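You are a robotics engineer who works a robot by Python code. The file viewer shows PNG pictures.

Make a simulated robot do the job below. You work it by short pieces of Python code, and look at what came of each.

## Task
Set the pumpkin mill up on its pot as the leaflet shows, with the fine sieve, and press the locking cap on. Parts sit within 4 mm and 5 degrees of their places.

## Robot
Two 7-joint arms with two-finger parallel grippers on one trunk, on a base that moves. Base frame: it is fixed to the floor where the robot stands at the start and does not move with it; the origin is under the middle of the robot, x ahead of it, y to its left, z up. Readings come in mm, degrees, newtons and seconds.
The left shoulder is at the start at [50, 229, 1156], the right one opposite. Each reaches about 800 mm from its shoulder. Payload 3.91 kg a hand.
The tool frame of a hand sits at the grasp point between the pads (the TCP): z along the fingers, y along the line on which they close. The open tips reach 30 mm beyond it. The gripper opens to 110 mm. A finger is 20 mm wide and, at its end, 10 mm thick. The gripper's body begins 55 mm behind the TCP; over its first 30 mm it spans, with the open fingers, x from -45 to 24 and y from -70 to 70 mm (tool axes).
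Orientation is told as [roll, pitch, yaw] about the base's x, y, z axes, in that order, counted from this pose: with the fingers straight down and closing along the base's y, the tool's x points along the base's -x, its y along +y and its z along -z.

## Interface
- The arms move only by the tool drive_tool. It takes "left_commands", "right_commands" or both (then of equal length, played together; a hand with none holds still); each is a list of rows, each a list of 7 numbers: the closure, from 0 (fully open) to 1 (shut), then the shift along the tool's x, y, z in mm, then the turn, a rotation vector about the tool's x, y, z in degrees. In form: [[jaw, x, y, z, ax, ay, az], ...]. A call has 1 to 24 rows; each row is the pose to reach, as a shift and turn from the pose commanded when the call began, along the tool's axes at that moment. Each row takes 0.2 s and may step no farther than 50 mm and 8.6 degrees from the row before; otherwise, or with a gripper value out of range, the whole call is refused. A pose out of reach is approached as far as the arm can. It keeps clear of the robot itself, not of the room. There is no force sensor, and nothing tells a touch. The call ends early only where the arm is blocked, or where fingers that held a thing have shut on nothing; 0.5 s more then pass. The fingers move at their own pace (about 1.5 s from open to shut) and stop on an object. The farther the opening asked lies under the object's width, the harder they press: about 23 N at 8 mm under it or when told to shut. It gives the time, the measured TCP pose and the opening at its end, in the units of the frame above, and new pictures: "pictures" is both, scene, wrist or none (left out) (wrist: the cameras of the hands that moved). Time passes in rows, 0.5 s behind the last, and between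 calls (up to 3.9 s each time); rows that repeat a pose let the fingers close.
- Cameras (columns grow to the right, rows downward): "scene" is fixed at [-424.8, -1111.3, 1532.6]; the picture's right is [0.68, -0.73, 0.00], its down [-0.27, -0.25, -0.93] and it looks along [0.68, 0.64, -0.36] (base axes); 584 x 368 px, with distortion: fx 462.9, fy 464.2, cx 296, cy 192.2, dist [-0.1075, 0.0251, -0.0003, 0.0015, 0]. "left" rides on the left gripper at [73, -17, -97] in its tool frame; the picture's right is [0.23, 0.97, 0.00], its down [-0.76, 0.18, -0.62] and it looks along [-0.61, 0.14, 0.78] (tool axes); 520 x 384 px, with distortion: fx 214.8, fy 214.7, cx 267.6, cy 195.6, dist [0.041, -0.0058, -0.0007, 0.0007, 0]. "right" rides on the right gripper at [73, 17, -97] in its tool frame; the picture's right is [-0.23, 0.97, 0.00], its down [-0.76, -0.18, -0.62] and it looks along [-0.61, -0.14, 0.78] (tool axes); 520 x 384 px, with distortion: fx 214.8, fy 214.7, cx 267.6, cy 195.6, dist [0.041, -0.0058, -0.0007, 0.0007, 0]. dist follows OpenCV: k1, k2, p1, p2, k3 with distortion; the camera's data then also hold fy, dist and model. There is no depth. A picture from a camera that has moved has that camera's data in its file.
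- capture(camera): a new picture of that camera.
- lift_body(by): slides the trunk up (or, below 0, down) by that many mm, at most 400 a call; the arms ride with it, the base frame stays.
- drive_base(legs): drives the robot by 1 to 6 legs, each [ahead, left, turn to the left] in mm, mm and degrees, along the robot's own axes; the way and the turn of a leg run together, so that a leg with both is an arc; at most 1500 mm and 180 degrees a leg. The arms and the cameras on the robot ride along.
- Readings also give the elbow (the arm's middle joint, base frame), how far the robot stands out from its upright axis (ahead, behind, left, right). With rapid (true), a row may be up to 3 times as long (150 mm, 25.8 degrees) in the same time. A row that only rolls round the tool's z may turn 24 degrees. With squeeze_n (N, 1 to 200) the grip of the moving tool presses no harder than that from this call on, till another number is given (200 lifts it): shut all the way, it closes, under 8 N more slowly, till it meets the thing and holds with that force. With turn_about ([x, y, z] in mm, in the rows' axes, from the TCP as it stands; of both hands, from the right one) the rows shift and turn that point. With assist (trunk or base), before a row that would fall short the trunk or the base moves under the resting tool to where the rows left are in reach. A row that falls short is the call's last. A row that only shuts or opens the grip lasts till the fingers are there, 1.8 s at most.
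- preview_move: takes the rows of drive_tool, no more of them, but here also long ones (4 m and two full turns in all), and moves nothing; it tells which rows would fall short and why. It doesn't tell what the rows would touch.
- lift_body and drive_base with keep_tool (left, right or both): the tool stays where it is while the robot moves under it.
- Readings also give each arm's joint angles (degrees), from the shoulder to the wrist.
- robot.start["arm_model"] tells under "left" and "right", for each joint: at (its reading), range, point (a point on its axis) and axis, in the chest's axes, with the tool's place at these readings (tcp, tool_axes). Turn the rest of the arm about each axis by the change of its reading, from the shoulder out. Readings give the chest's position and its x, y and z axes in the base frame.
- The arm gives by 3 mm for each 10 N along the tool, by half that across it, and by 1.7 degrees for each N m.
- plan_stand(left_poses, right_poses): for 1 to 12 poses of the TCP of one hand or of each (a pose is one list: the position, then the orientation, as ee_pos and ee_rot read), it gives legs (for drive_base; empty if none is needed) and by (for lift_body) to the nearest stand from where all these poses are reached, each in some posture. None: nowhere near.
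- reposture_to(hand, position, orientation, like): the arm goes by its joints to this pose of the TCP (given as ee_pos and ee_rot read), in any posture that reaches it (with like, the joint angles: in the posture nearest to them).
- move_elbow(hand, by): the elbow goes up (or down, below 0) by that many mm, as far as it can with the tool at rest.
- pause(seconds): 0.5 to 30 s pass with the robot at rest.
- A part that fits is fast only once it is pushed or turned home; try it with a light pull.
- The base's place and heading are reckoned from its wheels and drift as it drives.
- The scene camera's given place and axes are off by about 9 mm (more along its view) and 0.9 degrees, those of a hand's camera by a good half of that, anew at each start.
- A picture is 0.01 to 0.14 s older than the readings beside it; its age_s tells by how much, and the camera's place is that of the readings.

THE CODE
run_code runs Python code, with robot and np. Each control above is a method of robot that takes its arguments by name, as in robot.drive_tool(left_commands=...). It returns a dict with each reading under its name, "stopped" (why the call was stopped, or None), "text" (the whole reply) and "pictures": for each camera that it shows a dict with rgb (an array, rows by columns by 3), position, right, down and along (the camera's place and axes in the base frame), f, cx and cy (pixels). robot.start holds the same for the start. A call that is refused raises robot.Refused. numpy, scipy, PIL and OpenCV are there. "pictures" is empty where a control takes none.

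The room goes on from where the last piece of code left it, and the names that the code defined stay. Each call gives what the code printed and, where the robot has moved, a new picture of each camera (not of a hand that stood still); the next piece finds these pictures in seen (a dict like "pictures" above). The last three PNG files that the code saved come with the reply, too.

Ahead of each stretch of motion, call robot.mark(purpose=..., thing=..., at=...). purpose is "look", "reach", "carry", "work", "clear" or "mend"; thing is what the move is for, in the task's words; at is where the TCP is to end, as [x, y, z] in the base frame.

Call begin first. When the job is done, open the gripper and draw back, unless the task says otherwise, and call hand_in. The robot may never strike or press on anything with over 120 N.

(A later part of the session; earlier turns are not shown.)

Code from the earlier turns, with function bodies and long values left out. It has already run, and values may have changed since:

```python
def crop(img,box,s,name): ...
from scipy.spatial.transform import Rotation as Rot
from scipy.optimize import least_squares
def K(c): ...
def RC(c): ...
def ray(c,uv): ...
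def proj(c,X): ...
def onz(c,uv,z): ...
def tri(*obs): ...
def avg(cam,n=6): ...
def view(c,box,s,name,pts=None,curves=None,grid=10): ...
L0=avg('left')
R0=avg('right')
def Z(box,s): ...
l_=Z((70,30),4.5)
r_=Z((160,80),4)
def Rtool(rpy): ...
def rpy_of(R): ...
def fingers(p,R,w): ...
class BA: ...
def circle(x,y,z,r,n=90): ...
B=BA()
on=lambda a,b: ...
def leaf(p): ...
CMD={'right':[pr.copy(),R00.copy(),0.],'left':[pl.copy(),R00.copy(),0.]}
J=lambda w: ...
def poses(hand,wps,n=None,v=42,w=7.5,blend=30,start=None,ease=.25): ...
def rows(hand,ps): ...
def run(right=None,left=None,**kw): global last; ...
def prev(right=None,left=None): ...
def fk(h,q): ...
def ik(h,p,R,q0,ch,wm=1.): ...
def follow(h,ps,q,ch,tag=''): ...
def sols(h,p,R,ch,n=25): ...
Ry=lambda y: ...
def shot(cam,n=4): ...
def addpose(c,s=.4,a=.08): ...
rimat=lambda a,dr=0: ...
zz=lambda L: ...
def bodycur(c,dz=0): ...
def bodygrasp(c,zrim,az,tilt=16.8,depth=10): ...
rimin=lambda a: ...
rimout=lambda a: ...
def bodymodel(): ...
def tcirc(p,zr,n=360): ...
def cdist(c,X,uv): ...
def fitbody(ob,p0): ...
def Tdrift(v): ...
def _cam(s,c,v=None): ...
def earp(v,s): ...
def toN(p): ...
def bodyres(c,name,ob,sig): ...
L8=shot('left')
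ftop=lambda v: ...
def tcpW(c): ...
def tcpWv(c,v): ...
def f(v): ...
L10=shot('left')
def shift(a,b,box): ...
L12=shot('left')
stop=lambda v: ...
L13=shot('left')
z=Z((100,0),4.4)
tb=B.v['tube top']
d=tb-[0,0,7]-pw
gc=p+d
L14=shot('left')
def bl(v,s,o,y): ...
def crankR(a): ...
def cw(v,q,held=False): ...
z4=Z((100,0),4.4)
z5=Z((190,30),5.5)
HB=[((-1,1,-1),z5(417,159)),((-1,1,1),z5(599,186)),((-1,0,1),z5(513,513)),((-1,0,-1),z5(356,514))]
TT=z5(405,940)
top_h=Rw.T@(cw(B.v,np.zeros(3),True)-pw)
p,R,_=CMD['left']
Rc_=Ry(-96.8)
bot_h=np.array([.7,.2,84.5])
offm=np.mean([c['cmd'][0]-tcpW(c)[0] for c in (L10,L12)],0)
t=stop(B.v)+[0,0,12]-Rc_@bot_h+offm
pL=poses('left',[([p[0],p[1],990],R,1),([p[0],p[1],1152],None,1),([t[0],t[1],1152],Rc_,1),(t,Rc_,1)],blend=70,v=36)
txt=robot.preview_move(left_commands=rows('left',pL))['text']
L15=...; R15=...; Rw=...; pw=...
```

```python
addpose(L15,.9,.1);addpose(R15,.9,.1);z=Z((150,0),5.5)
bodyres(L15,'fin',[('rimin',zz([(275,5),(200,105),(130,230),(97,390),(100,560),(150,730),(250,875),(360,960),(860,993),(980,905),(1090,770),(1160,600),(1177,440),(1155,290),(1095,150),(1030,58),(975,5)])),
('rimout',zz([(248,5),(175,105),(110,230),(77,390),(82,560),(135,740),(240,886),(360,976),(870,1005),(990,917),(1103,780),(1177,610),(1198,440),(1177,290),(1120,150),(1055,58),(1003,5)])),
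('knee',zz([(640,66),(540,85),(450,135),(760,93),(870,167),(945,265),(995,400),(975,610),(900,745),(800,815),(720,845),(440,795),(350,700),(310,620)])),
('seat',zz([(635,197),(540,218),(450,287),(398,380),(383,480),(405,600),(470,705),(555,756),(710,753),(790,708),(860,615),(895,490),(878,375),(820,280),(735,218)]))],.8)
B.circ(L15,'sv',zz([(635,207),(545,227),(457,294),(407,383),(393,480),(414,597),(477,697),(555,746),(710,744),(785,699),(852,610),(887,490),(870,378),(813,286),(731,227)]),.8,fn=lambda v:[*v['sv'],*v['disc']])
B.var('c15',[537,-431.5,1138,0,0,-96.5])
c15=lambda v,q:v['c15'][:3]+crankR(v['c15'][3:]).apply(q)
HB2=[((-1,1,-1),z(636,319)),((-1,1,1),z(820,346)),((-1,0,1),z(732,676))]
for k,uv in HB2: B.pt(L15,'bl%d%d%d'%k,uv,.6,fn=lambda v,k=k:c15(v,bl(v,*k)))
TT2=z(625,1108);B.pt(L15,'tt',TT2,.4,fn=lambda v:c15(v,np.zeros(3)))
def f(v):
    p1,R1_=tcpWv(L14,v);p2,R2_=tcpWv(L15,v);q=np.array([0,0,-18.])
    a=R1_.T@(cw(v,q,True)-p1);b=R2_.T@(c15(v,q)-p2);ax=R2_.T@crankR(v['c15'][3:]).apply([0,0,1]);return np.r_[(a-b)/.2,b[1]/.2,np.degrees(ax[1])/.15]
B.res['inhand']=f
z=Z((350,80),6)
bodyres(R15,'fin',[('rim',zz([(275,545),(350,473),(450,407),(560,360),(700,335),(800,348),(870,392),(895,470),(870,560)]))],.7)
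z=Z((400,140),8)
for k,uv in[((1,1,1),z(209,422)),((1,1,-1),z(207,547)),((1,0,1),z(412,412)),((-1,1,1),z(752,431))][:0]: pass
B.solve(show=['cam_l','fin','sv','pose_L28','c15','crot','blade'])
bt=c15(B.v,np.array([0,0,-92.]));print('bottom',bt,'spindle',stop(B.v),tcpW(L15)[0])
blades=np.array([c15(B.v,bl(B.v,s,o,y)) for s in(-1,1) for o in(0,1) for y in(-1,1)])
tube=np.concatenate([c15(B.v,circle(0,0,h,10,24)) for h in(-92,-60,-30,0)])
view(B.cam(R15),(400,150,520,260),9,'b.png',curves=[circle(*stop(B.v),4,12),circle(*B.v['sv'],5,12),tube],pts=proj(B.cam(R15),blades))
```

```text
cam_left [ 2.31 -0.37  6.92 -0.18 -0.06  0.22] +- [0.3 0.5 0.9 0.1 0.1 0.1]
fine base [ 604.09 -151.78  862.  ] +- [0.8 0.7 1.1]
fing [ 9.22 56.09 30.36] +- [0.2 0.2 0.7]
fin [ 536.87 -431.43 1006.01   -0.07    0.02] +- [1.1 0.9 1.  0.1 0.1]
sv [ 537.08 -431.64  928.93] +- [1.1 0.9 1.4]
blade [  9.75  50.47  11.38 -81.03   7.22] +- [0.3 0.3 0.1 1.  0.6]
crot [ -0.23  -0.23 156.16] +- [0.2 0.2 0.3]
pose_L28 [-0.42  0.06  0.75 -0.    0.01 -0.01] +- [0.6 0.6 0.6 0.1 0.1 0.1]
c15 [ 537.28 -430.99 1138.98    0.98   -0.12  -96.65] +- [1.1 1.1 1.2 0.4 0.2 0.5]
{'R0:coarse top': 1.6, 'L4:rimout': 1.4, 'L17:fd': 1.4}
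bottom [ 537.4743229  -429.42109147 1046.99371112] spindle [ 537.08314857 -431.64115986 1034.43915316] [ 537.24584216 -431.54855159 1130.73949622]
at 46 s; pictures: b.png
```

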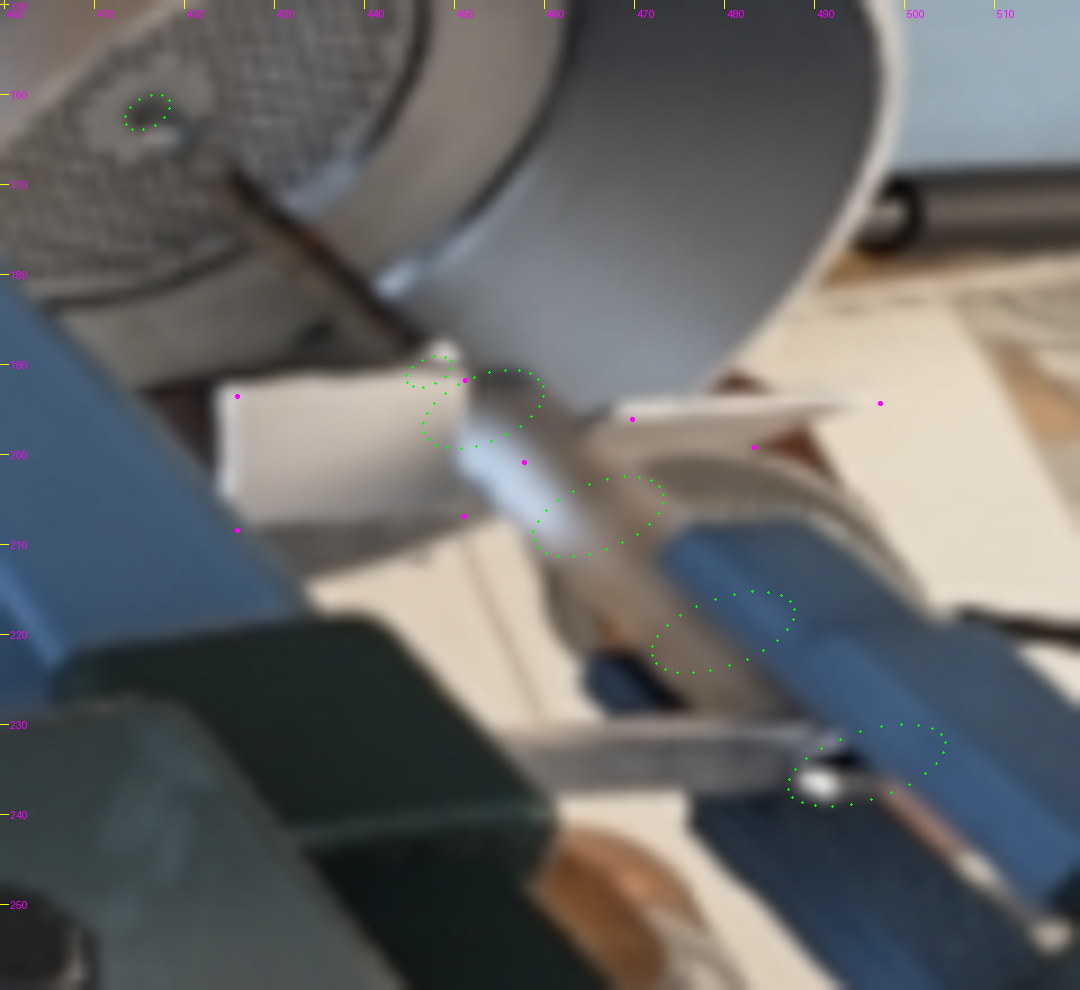

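```python
p,R,_=CMD['left'];R2=Rot.from_rotvec(np.radians([-.75,.05,0])).as_matrix()@R;q=p+[-.3,-.8,0]
run(left=poses('left',[(q+[0,0,-6],R2,1),(q+[0,0,-28],R2,1)],v=5));L16=shot('left');R16=shot('right')
m=bodymodel();cur=[tcirc(B.v['fin'],m[k],90) for k in('rim','knee','seat')]
view(B.cam(L16),(140,0,400,230),5.5,'a.png',curves=cur,pts=[u for k,u in HB2]+[TT2])
view(B.cam(R16),(400,150,520,260),8,'b.png',curves=[circle(*stop(B.v),4,12),circle(*B.v['sv'],5,12)])
print(shift(R15,R16,(400,140,440,165)))
```

```text
left cmd [ 537.1 -439.  1103.2] [  0.   -0.8 -96.8]
None time_s: 48.0
left_ee_pos: [536.1, -437.8, 1102.1]
left_ee_rot: [-0.2, -0.6, -96.7]
left_width: 19.6
left_joint angles: [91.1, 6.5, -86.8, 64.2, 90.0, -93.0, -39.0]
left_elbow: [359.4, -189.6, 1276.1]
right_ee_pos: [301.0, -725.0, 1254.0]
right_ee_rot: [0.0, 0.0, 0.0]
right_width: 110.0
right_joint angles: [-4.6, 120.4, 30.5, 126.0, -51.4, 90.0, -134.3]
right_elbow: [81.3, -928.5, 1432.4]
left joints allow a turn about the tool's z of: [130.0, -210.0]
trunk travel left (down, up): [-487.0, 16.0]
robot x, y, heading: [3.3, -438.2, 0.1]
stands out: [595.0, 295.0, 307.0, 565.0]
chest position: [-0.1, -436.4, 1267.3]
chest axes: [[1.0, 0.0001, -0.0002], [-0.0001, 1.0, 0.0], [0.0002, 0.0, 1.0]]
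L30 tcp by camera [ 536.4 -436.8 1102.7] [ -0.04  -0.59 -96.69]
R31 tcp by camera [ 301.9 -724.2 1255.4] [ 0.02  0.01 -0.12]
[ 0.08017524 -0.0439852 ]
at 48 s; pictures: scene, left, a.png, b.png
```

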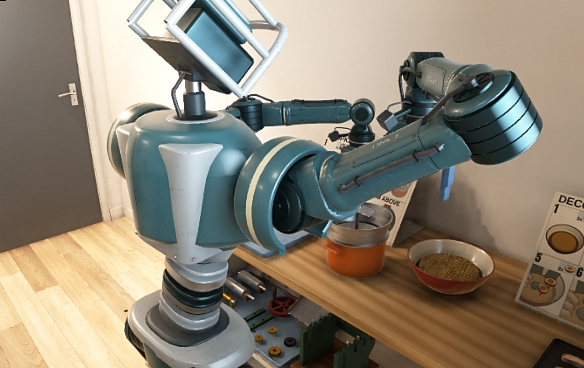

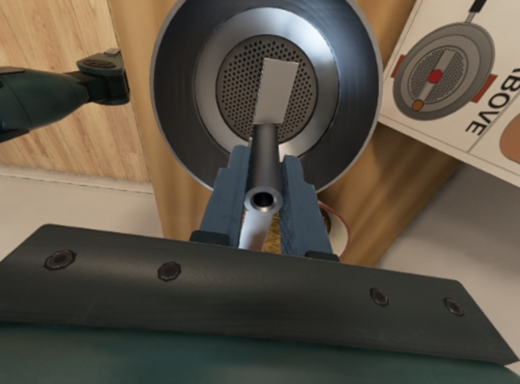

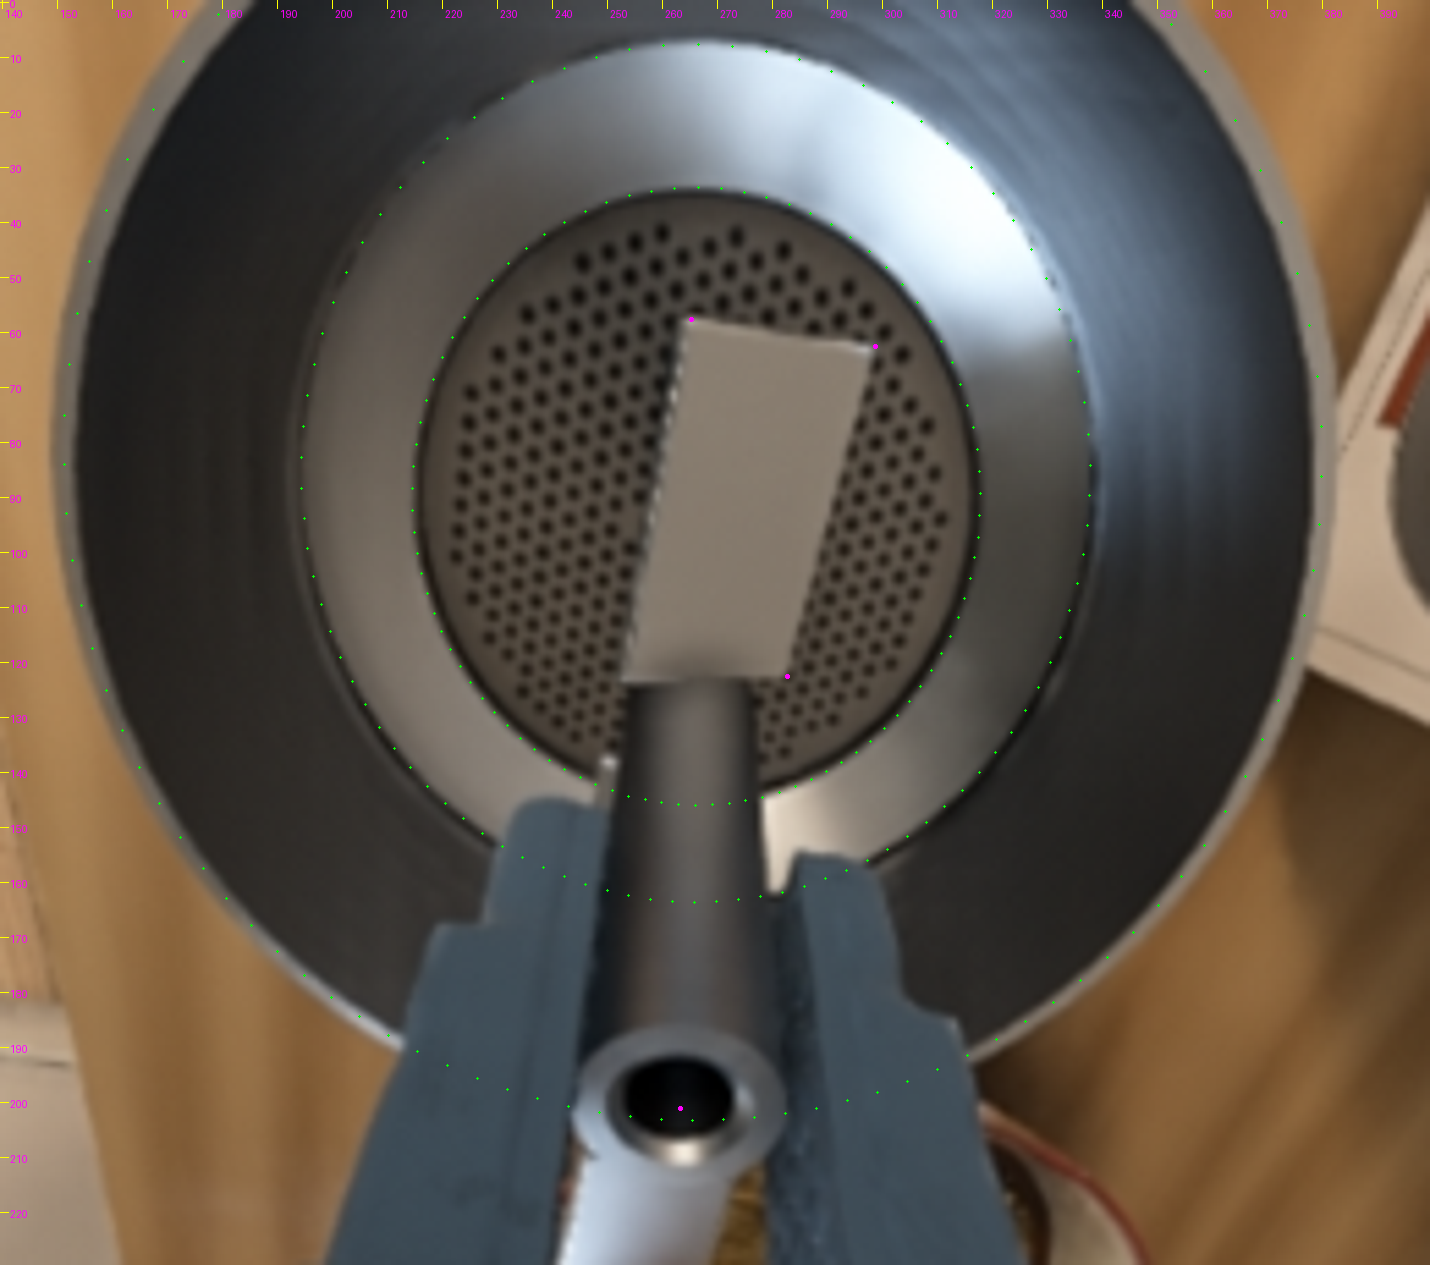

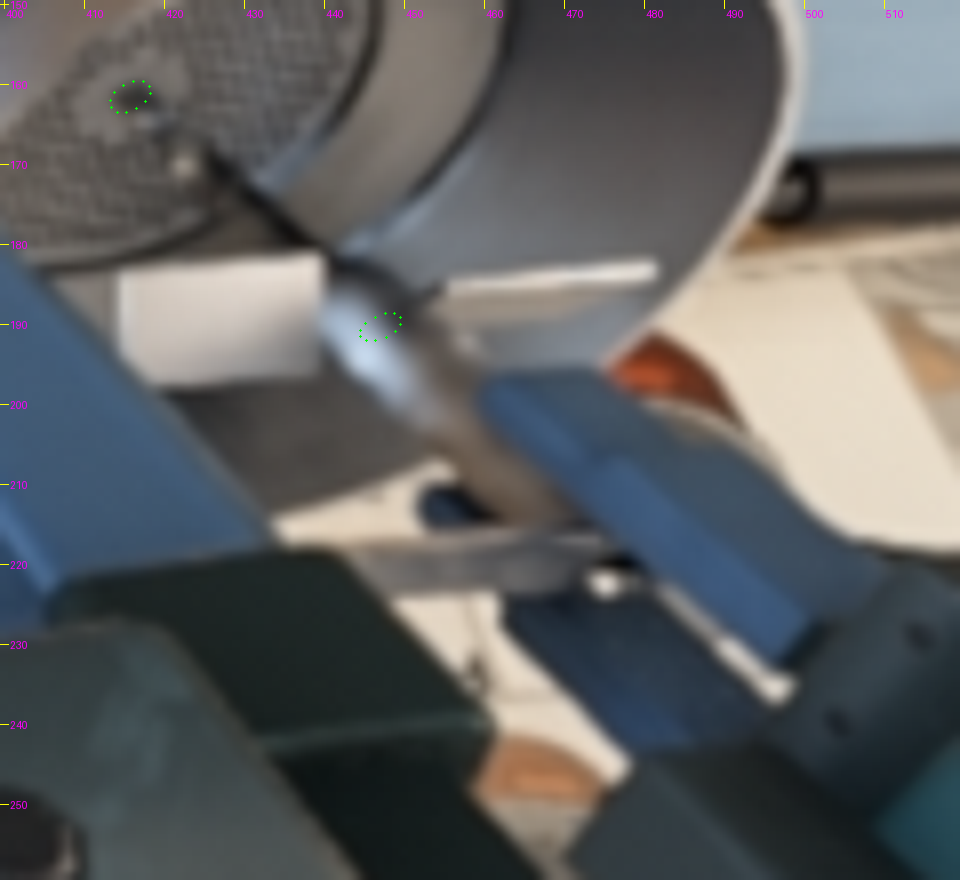

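```python
p,R,_=CMD['left']
run(left=poses('left',[(p+[0,0,-89.5],R,1)],v=13));L17=shot('left');R17=shot('right')
view(B.cam(L17),(140,0,400,250),5,'a.png',curves=cur+[circle(*stop(B.v),4,12)],pts=[u for k,u in HB2]+[TT2])
view(B.cam(R17),(350,80,520,240),6,'b.png',curves=[circle(*stop(B.v),4,12),circle(*B.v['sv'],10,24)])
```

```text
left cmd [ 537.1 -439.  1013.7] [  0.   -0.8 -96.8]
None time_s: 50.1
left_ee_pos: [536.0, -437.6, 1012.7]
left_ee_rot: [-0.2, -0.6, -96.8]
left_width: 19.6
left_joint angles: [83.5, 6.1, -91.5, 63.0, 85.6, -84.8, -39.5]
left_elbow: [359.4, -195.2, 1230.3]
right_ee_pos: [301.0, -725.0, 1254.0]
right_ee_rot: [0.0, 0.0, 0.0]
right_width: 110.0
right_joint angles: [-4.6, 120.4, 30.6, 125.9, -51.3, 90.2, -134.4]
right_elbow: [80.4, -926.8, 1428.4]
left joints allow a turn about the tool's z of: [130.0, -210.0]
trunk travel left (down, up): [-487.0, 16.0]
robot x, y, heading: [3.3, -438.2, 0.1]
stands out: [595.0, 295.0, 304.0, 565.0]
chest position: [0.5, -437.5, 1266.2]
chest axes: [[1.0, 0.0001, -0.0002], [-0.0001, 1.0, 0.0], [0.0002, 0.0, 1.0]]
L32 tcp by camera [ 536.3 -437.3 1013.2] [ -0.07  -0.43 -96.73]
R33 tcp by camera [ 301.9 -724.3 1255.4] [ 0.02  0.01 -0.12]
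at 50 s; pictures: scene, left, a.png, b.png
```

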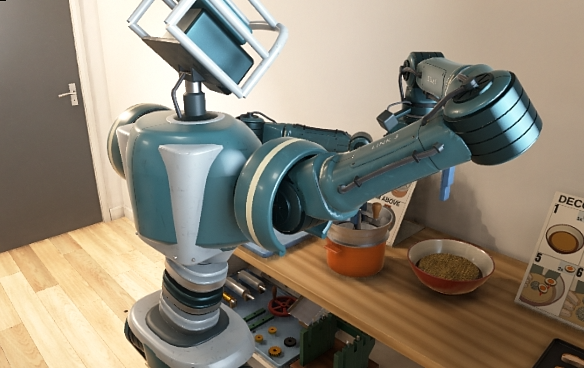

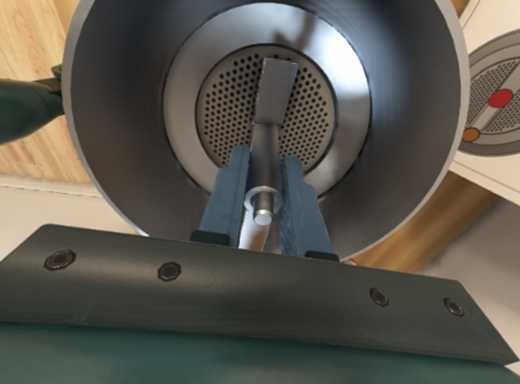

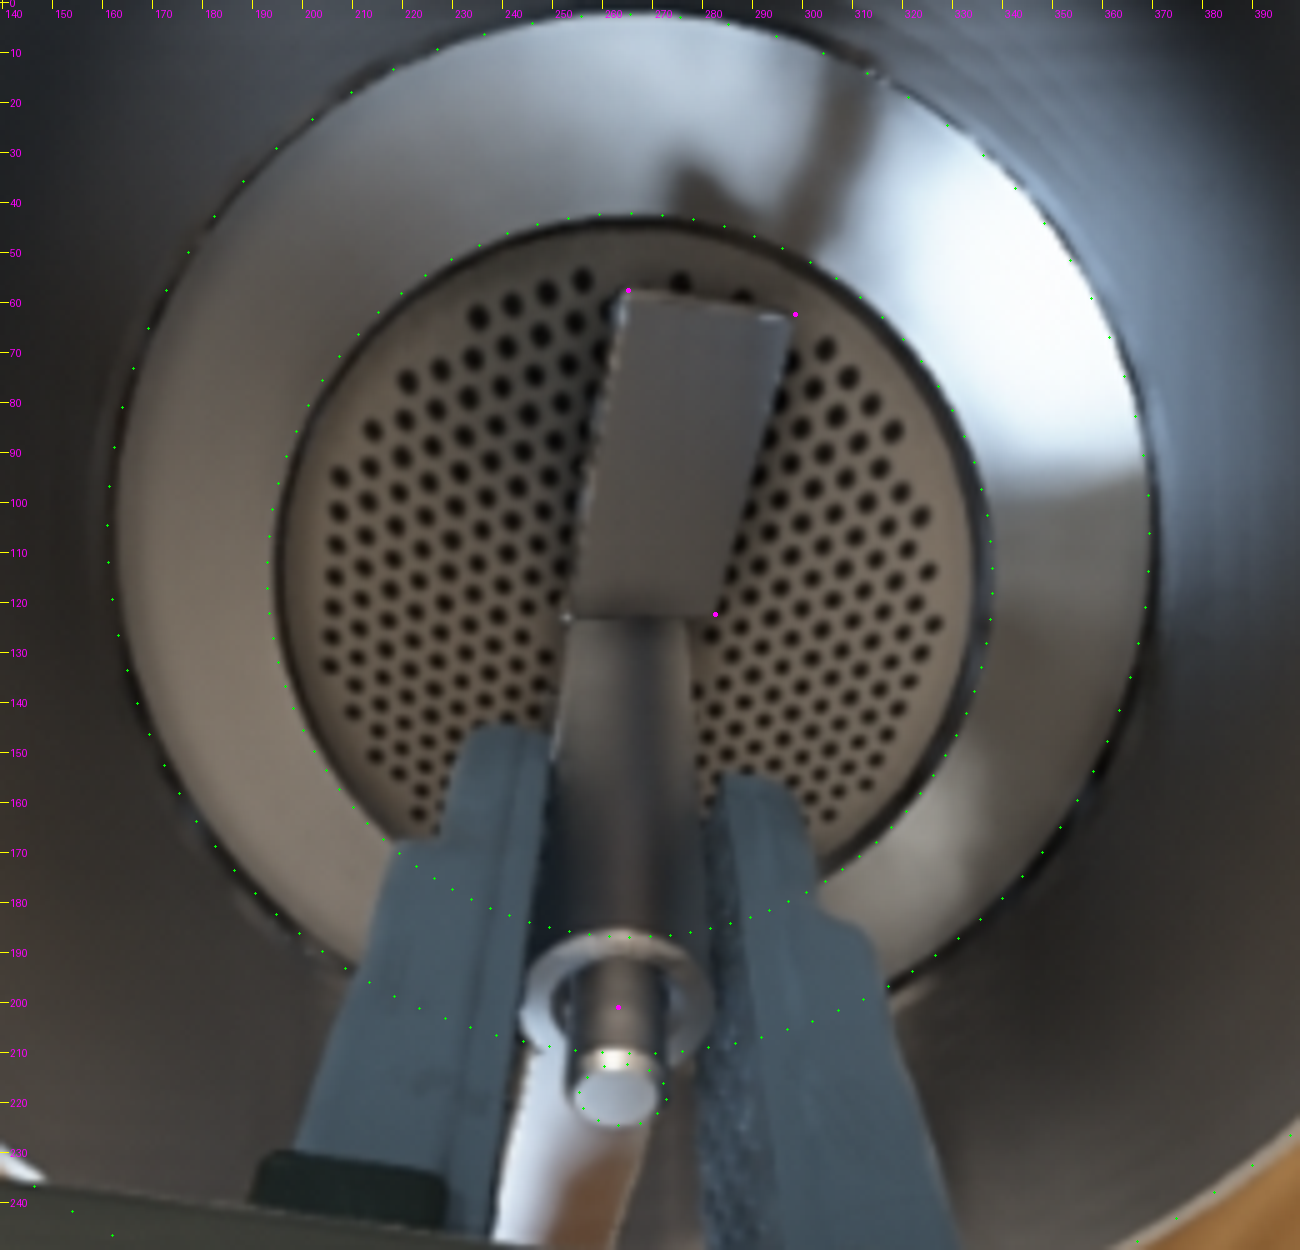

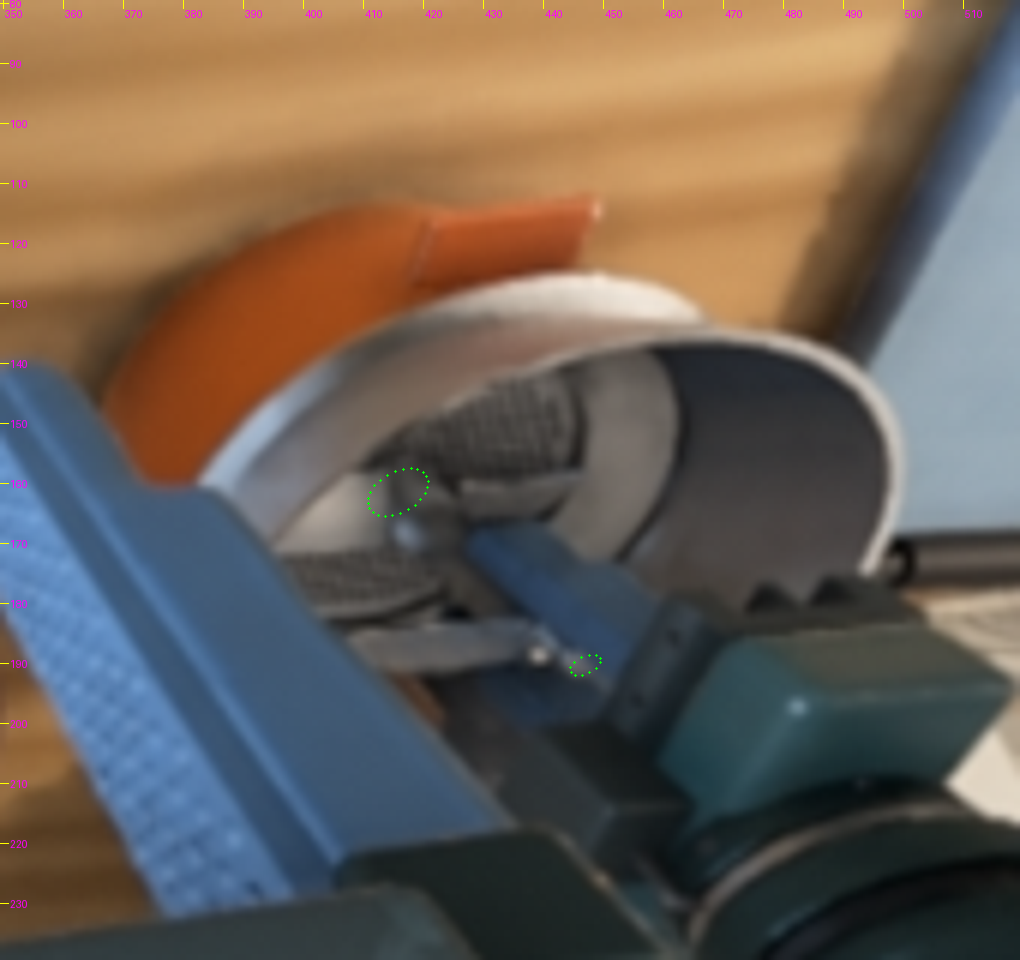

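```python
p,R,_=CMD['left'];Rk=Ry(-96.8)
robot.mark(purpose='clear',thing='crank',at=(p+[0,0,66]).round().tolist())
run(left=[[p,R,J(44)]]+poses('left',[(p+[0,0,66],Rk,J(44))],start=[p,R,J(44)],v=30));L18=shot('left');R18=shot('right')
p=CMD['left'][0];ct=B.v['captop'];kg=toN([ct[0],ct[1],892])+[1.5,-1.3,0]
robot.mark(purpose='reach',thing='locking cap',at=kg.round().tolist())
run(left=poses('left',[(p+[-35,130,5],Rk,None),(kg+[3,-12,115],None,None),(kg+[0,0,42],Rk,J(44))],blend=60));L19=shot('left');R19=shot('right')
view(B.cam(L18),(140,0,400,250),5,'a.png',curves=cur+[circle(*stop(B.v),4,12),circle(*B.v['sv'][:2],1021,10,24)])
view(B.cam(L19),(180,80,340,220),8,'b.png',curves=[circle(*ct,13.5,24),circle(ct[0],ct[1],859,13.5,24)])
```

```text
left cmd [ 537.1 -439.  1079.7] [  0.    0.  -96.8]
None time_s: 52.2
left_ee_pos: [536.4, -436.6, 1078.8]
left_ee_rot: [-0.1, -0.1, -96.7]
left_width: 43.9
left_joint angles: [89.5, 6.1, -88.8, 63.9, 89.1, -90.9, -39.0]
left_elbow: [359.7, -192.8, 1264.9]
right_ee_pos: [300.8, -724.9, 1254.0]
right_ee_rot: [0.0, 0.0, 0.0]
right_width: 110.0
right_joint angles: [-4.6, 120.4, 30.5, 126.0, -51.5, 90.0, -134.3]
right_elbow: [81.0, -928.4, 1430.8]
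left joints allow a turn about the tool's z of: [130.0, -210.0]
trunk travel left (down, up): [-487.0, 16.0]
robot x, y, heading: [3.3, -438.2, 0.1]
stands out: [596.0, 295.0, 304.0, 565.0]
chest position: [-0.8, -437.4, 1267.2]
chest axes: [[1.0, 0.0001, 0.0], [-0.0001, 1.0, 0.0], [0.0, 0.0, 1.0]]
L34 tcp by camera [ 536.4 -437.2 1080.3] [ -0.1    0.04 -96.68]
R35 tcp by camera [ 301.8 -724.2 1255.4] [ 0.03  0.01 -0.12]
left cmd [429.5 -30.5 934. ] [  0.    0.  -96.8]
None time_s: 55.5
left_ee_pos: [427.9, -29.1, 932.8]
left_ee_rot: [-0.1, 0.0, -96.8]
left_width: 43.9
left_joint angles: [74.8, 70.2, -97.1, 94.7, 82.7, -69.3, -70.6]
left_elbow: [168.9, 75.1, 1233.3]
right_ee_pos: [300.9, -725.0, 1254.0]
right_ee_rot: [0.0, 0.0, 0.0]
right_width: 110.0
right_joint angles: [-5.0, 120.1, 31.1, 126.0, -51.6, 90.4, -134.1]
right_elbow: [80.9, -929.0, 1428.5]
left joints allow a turn about the tool's z of: [100.0, -240.0]
trunk travel left (down, up): [-487.0, 16.0]
robot x, y, heading: [3.3, -438.2, 0.1]
stands out: [487.0, 295.0, 574.0, 566.0]
chest position: [-0.8, -437.6, 1266.7]
chest axes: [[1.0, 0.0001, 0.0], [-0.0001, 1.0, 0.0001], [0.0, -0.0001, 1.0]]
L36 tcp by camera [427.  -28.8 934.4] [ -0.1    0.13 -96.69]
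R37 tcp by camera [ 301.8 -724.3 1255.4] [ 0.02 -0.   -0.12]
at 55 s; pictures: scene, left, a.png, b.png
```

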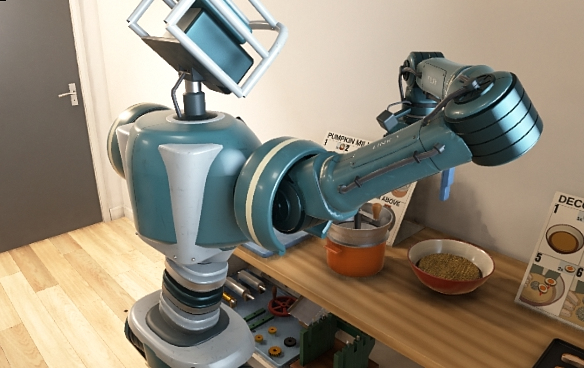

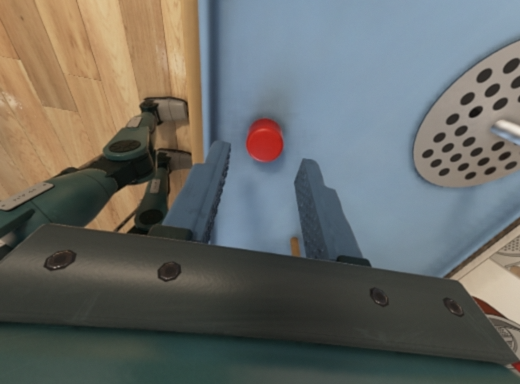

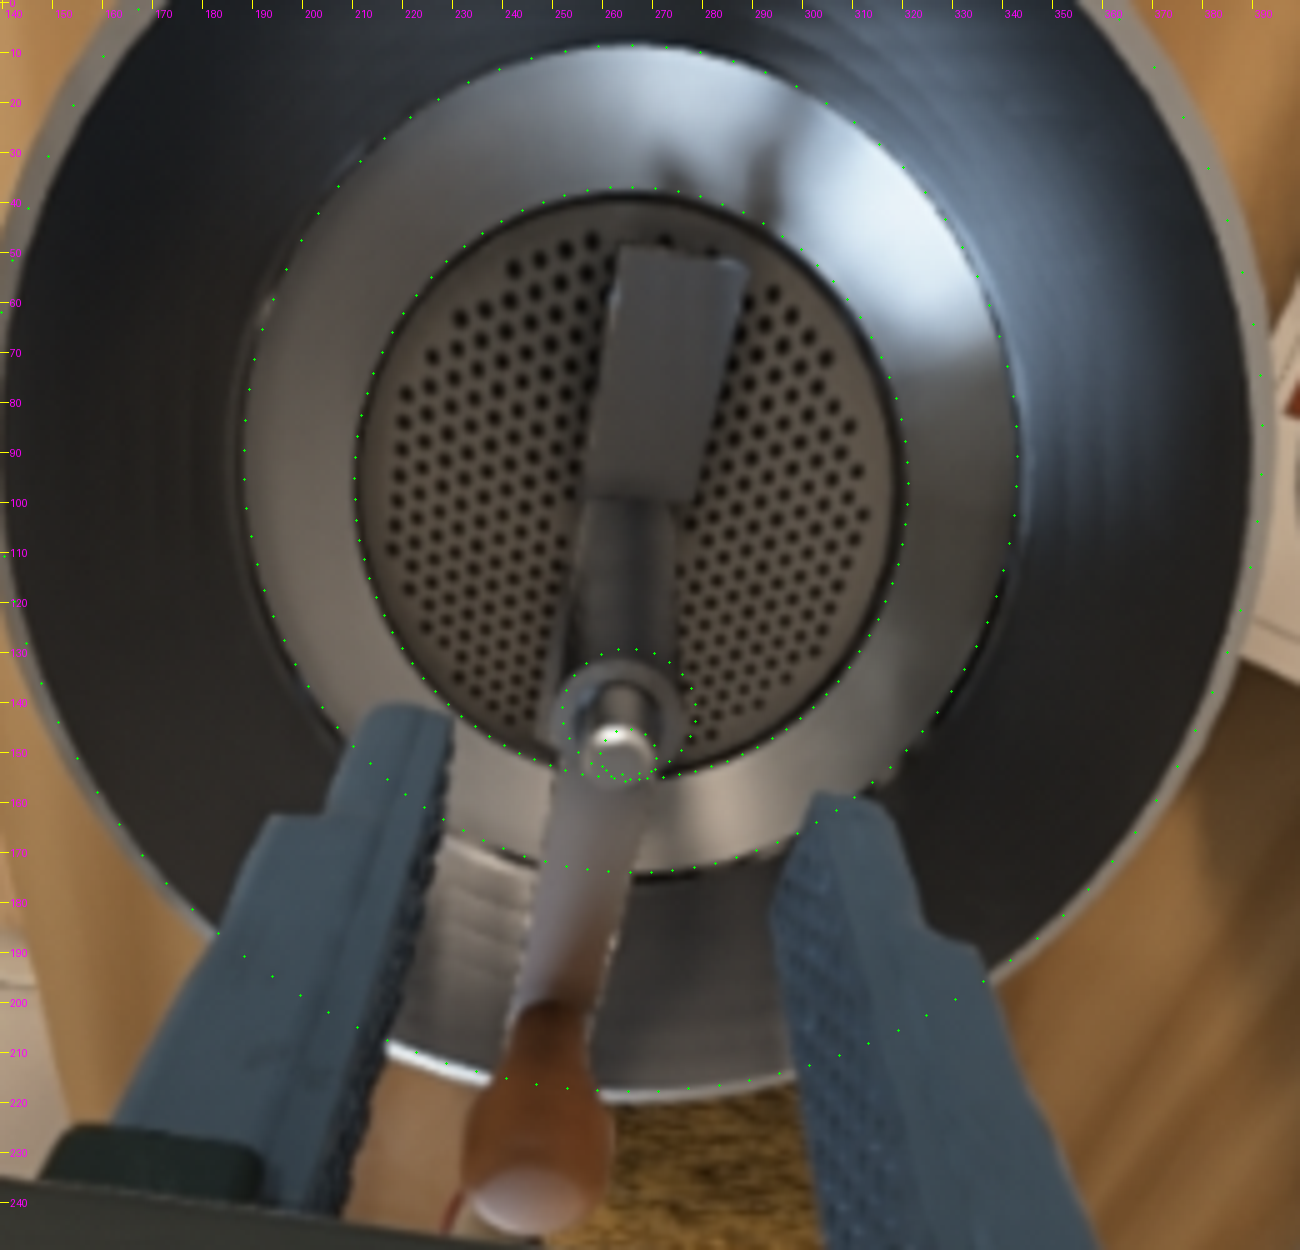

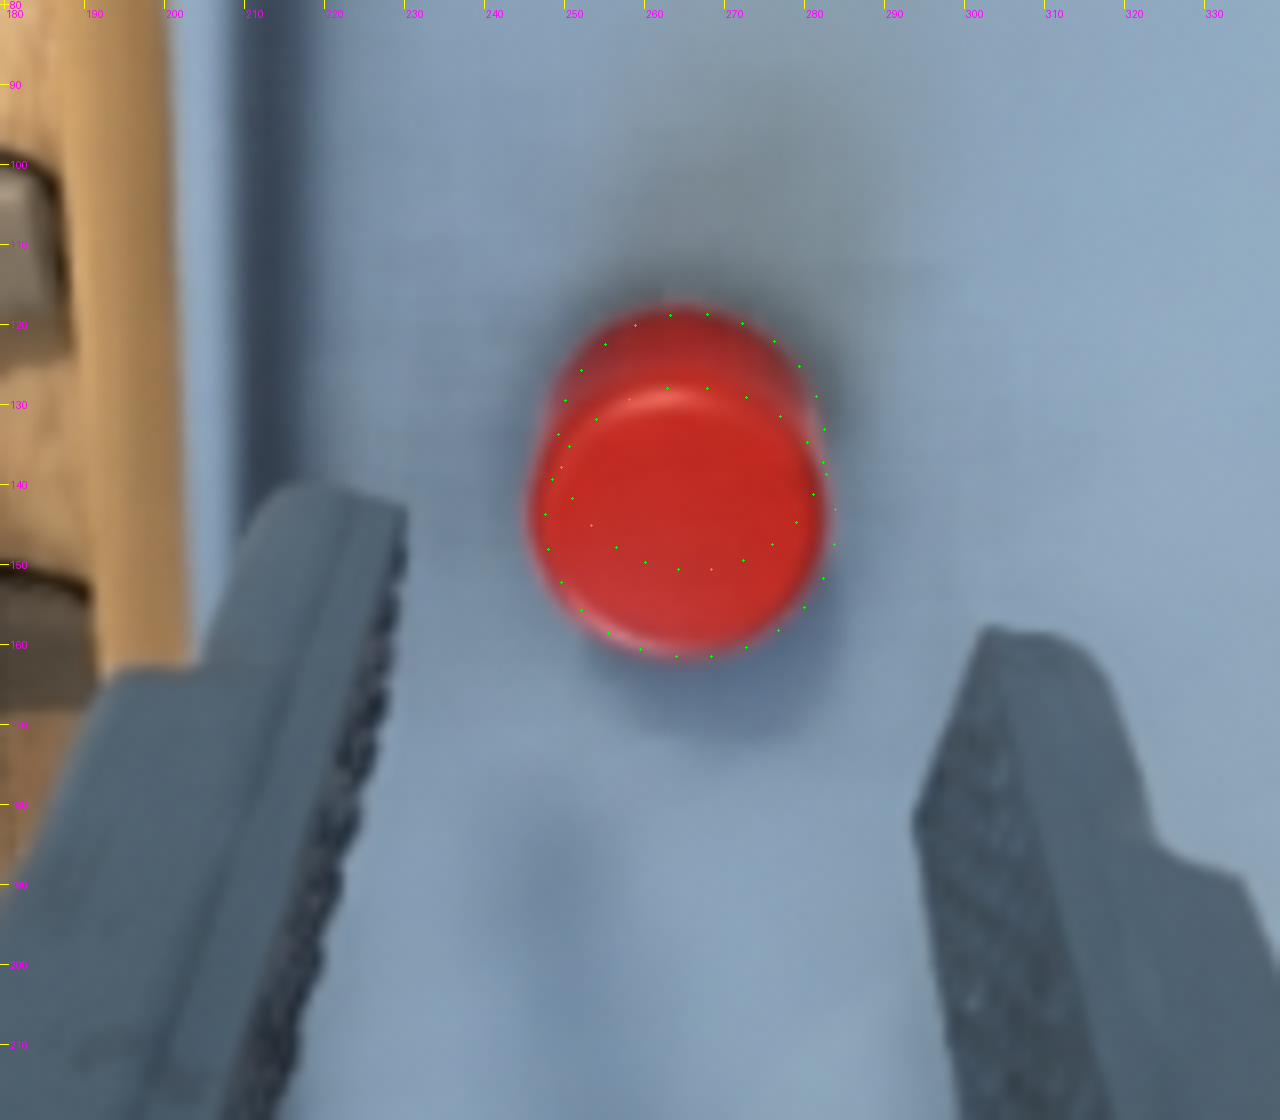

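```python
addpose(L19,.9,.1);addpose(L18,.9,.1);z=Z((180,80),8)
B.var('capd',[14,19.5],[.4,2])
B.pt(L19,'captop',z(677,527),.5)
B.circ(L19,'capb',zz([(680,301),(610,320),(560,378),(750,322),(800,375)]),.5,fn=lambda v:[*v['captop'][:2],v['captop'][2]-v['capd'][1],v['capd'][0]])
B.circ(L19,'capt',zz([(525,515),(545,590),(600,645),(680,665),(760,640),(812,585),(830,515)]),.5,fn=lambda v:[*v['captop'][:2],v['captop'][2]-1,v['capd'][0]])
z=Z((140,0),5)
bodyres(L18,'fin',[('rimin',zz([(165,5),(80,120),(25,260),(5,420),(22,590),(80,745),(215,922),(990,968),(1100,865),(1200,700),(1250,500),(1240,320),(1190,160),(1130,65),(1080,5),(700,1088)])),
('knee',zz([(630,42),(500,68),(400,130),(760,68),(880,152),(970,280),(1018,450),(1000,610),(935,730),(700,870)])),
('seat',zz([(625,189),(520,213),(420,292),(365,400),(355,490),(380,610),(450,712),(550,768),(700,772),(800,718),(875,615),(903,490),(880,365),(820,272),(730,208)]))],.8)
B.var('st18',stop(B.v));B.res['st18']=lambda v:(v['st18']-stop(v))/[.6,.6,.1]
B.pt(L18,'st18',z(617,765),.4)
B.var('tt18',[1020.]);B.circ(L18,'tt18',zz([(622,657),(575,674),(553,715),(670,676),(692,720)]),.7,fn=lambda v:[*v['st18'][:2],*v['tt18'],10])
B.solve(show=['cam_l','fin','sv','st18','tt18','cap','pose_L3'])
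ct=B.v['captop'];pw,Rw=tcpW(L19);d=np.r_[ct[:2],ct[2]-B.v['capd'][1]+34]-pw;print(d)
p,R,_=CMD['left'];gk=p+d
robot.mark(purpose='reach',thing='locking cap',at=gk.round().tolist())
run(left=poses('left',[(gk,R,J(42))],v=16)+[[gk,R,J(42)],[gk,R,1.]]);L20=shot('left')
view(B.cam(L20),(200,100,330,220),9,'b.png',curves=[circle(*ct,13,24),circle(ct[0],ct[1],ct[2]-B.v['capd'][1],14,24)])
```

```text
cam_left [ 2.33 -0.32  6.9  -0.17 -0.05  0.19] +- [0.3 0.5 0.9 0.1 0.1 0.1]
captop [426.32 -25.17 877.68] +- [0.7 0.7 1.2]
fine base [ 604.14 -151.69  862.06] +- [0.8 0.7 1.1]
fing [ 9.21 56.09 30.32] +- [0.2 0.2 0.7]
fin [ 536.96 -431.36 1006.11   -0.09    0.03] +- [1.  0.8 1.  0.1 0.1]
sv [ 536.91 -431.58  929.78] +- [1.1 0.9 1.3]
pose_L36 [ 0.64  0.09 -0.13  0.01 -0.02  0.01] +- [0.7 0.7 0.9 0.1 0.1 0.1]
pose_L34 [ 0.13  0.05 -0.41  0.02  0.01  0.  ] +- [0.5 0.5 0.5 0.1 0.1 0.1]
capd [14.21 20.04] +- [0.2 1.2]
st18 [ 536.19 -432.16 1035.37] +- [1.1 1.  1.2]
tt18 [1022.17] +- [1.7]
{'R0:coarse top': 1.7, 'L4:rimout': 1.4, 'L17:fd': 1.4}
[ -0.2103896   -0.68421319 -42.61536332]
left cmd [429.3 -31.2 891.4] [  0.    0.  -96.8]
None time_s: 57.6
left_ee_pos: [429.6, -29.3, 890.7]
left_ee_rot: [-0.1, 0.0, -96.8]
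left_width: 27.2
left_joint angles: [69.9, 67.0, -98.1, 90.4, 81.2, -63.8, -70.8]
left_elbow: [179.6, 70.7, 1215.3]
right_ee_pos: [300.8, -724.9, 1254.0]
right_ee_rot: [0.0, 0.0, 0.0]
right_width: 110.0
right_joint angles: [-5.0, 120.0, 31.1, 126.0, -51.6, 90.4, -134.1]
right_elbow: [80.9, -929.0, 1428.5]
left joints allow a turn about the tool's z of: [100.0, -240.0]
trunk travel left (down, up): [-487.0, 16.0]
robot x, y, heading: [3.3, -438.2, 0.1]
stands out: [487.0, 295.0, 567.0, 566.0]
chest position: [-0.8, -437.5, 1266.7]
chest axes: [[1.0, 0.0001, 0.0], [-0.0001, 1.0, 0.0], [0.0, 0.0, 1.0]]
L38 tcp by camera [428.5 -28.2 891. ] [ -0.19   0.15 -96.83]
at 58 s; pictures: scene, left, b.png
```

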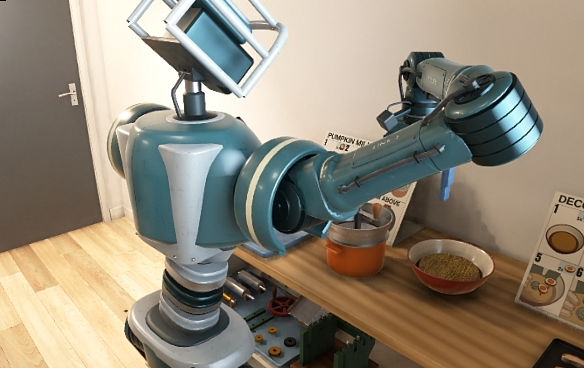

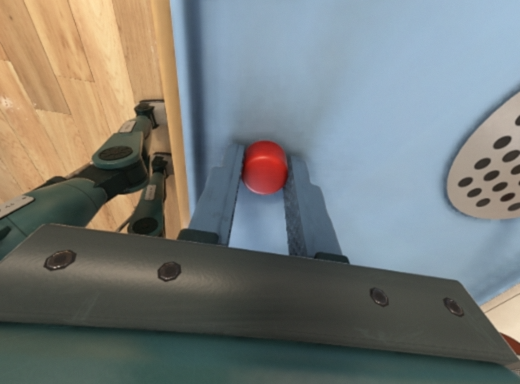

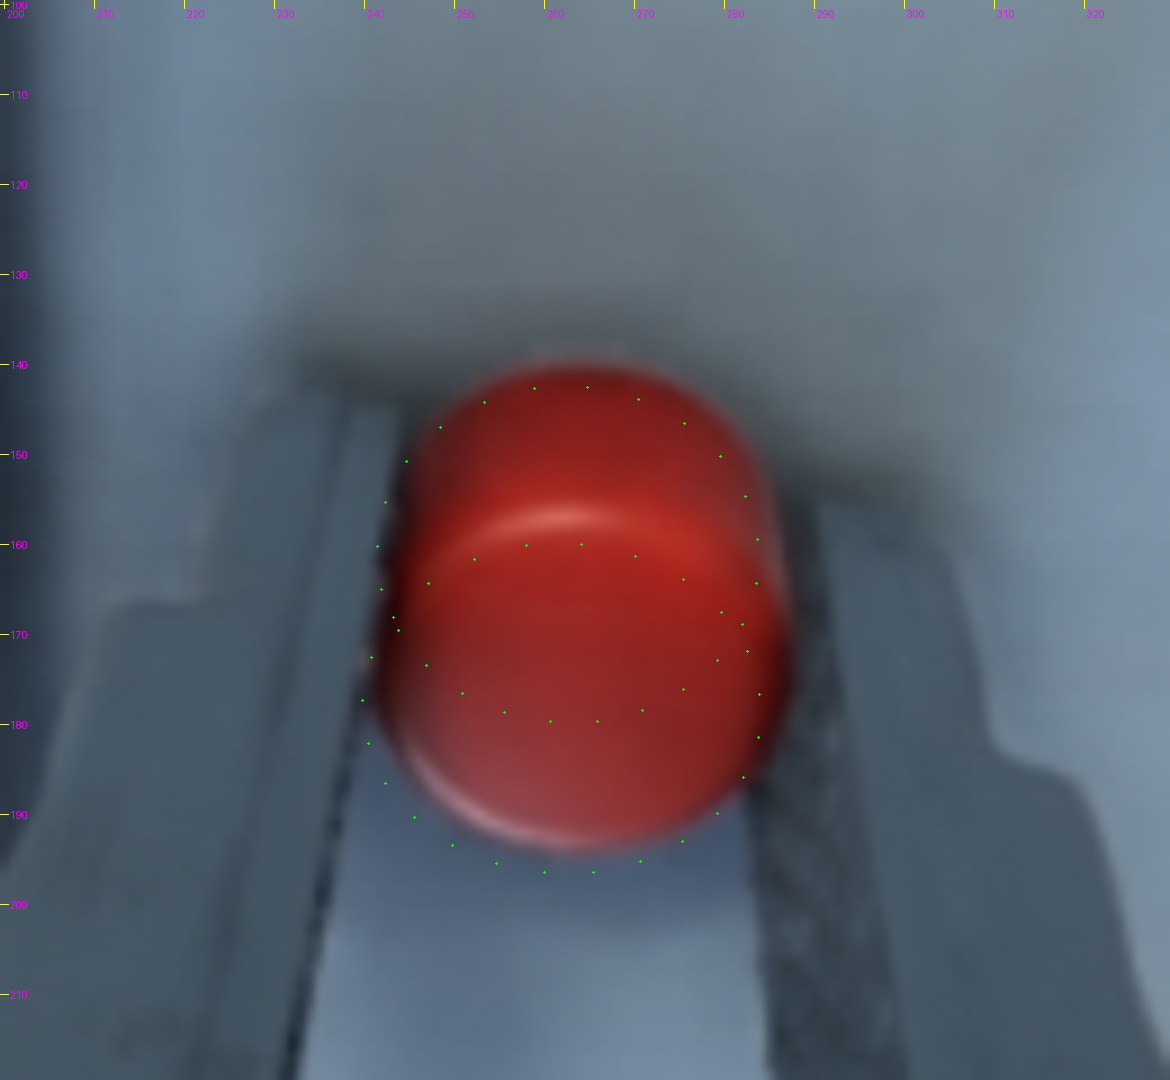

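```python
z=Z((200,100),9)
CB=zz([(580,360),(490,380),(425,435),(670,378),(735,425),(765,480)]);CT=zz([(375,690),(405,770),(480,830),(575,853),(670,837),(745,785),(792,690)])
def toolcam(c):
    d=B.cam(dict(c,id='L999',local=True));e=dict(d);e['position']=c['Rt'].T@(d['position']-c['pt'])
    for k in('right','down','along'): e[k]=c['Rt'].T@d[k]
    return e
TC=toolcam(L20);print(TC['position'])
r=least_squares(lambda p:np.r_[cdist(TC,circle(p[0],p[1],p[2]+19.7,p[3],360),CB)/.5,cdist(TC,circle(p[0],p[1],p[2]+1,p[3]-.3,360),CT)/.5,(p[2]-13.8)/1.,(p[3]-14)/.3],[0,0,14,14]);print(r.x,r.fun.round(1));caph=r.x[:3]
p,R,_=CMD['left'];offm=np.mean([c['cmd'][0]-tcpW(c)[0] for c in (L15,L18)],0);print([c['cmd'][0]-tcpW(c)[0] for c in (L15,L18)])
t=B.v['st18']+[0,0,38]-R@(caph+[0,0,20])+offm;print(t)
pL=poses('left',[(p+[0,0,130],R,1),([t[0]-55,t[1]+215,t[2]+10],R,1),(t+[0,0,10],R,1),(t,R,1)],blend=65,v=42);print(len(pL))
robot.mark(purpose='carry',thing='locking cap',at=[round(t[0]),round(t[1]),1070])
run(left=pL);L21=shot('left');R21=shot('right')
view(B.cam(L21),(200,90,330,220),9,'b.png',curves=[circle(*B.v['st18'],4,12),circle(*B.v['st18'][:2],1022,10,24)],pts=CB+CT)
```

```text
[ 69.57489583 -13.80779462 -91.41694276]
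[ 0.76648361  0.05945004 13.5152446  14.06601556] [ 0.2  0.4 -0.1  0.3  0.1 -0.7 -0.8  0.1  0.3  0.5  0.3 -0.3  0.  -0.3  0.2]
[array([ 0.03513066, -6.72099902,  0.30236027]), array([ 0.15021825, -6.50913183, -0.18943584])]
[ 536.12809026 -439.53139778 1106.94256683]
16
left cmd [ 536.1 -439.5 1106.9] [  0.    0.  -96.8]
None time_s: 61.2
left_ee_pos: [535.6, -438.8, 1105.4]
left_ee_rot: [0.1, -0.1, -96.8]
left_width: 27.2
left_joint angles: [91.9, 6.3, -87.3, 64.5, 90.4, -93.3, -38.6]
left_elbow: [361.7, -196.7, 1276.0]
right_ee_pos: [300.9, -724.7, 1254.1]
right_ee_rot: [0.0, 0.0, 0.0]
right_width: 110.0
right_joint angles: [-4.9, 120.1, 31.0, 126.0, -51.6, 90.3, -134.2]
right_elbow: [80.9, -929.0, 1428.5]
left joints allow a turn about the tool's z of: [130.0, -210.0]
trunk travel left (down, up): [-487.0, 16.0]
robot x, y, heading: [3.3, -438.1, 0.1]
stands out: [594.0, 295.0, 306.0, 565.0]
chest position: [-0.7, -437.3, 1266.9]
chest axes: [[1.0, 0.0002, -0.0001], [-0.0002, 1.0, -0.0002], [0.0001, 0.0002, 1.0]]
L39 tcp by camera [ 534.6 -436.9 1107.7] [  0.12  -0.05 -96.75]
R40 tcp by camera [ 301.9 -724.  1255.5] [-0.01  0.   -0.11]
at 61 s; pictures: scene, left, b.png
```

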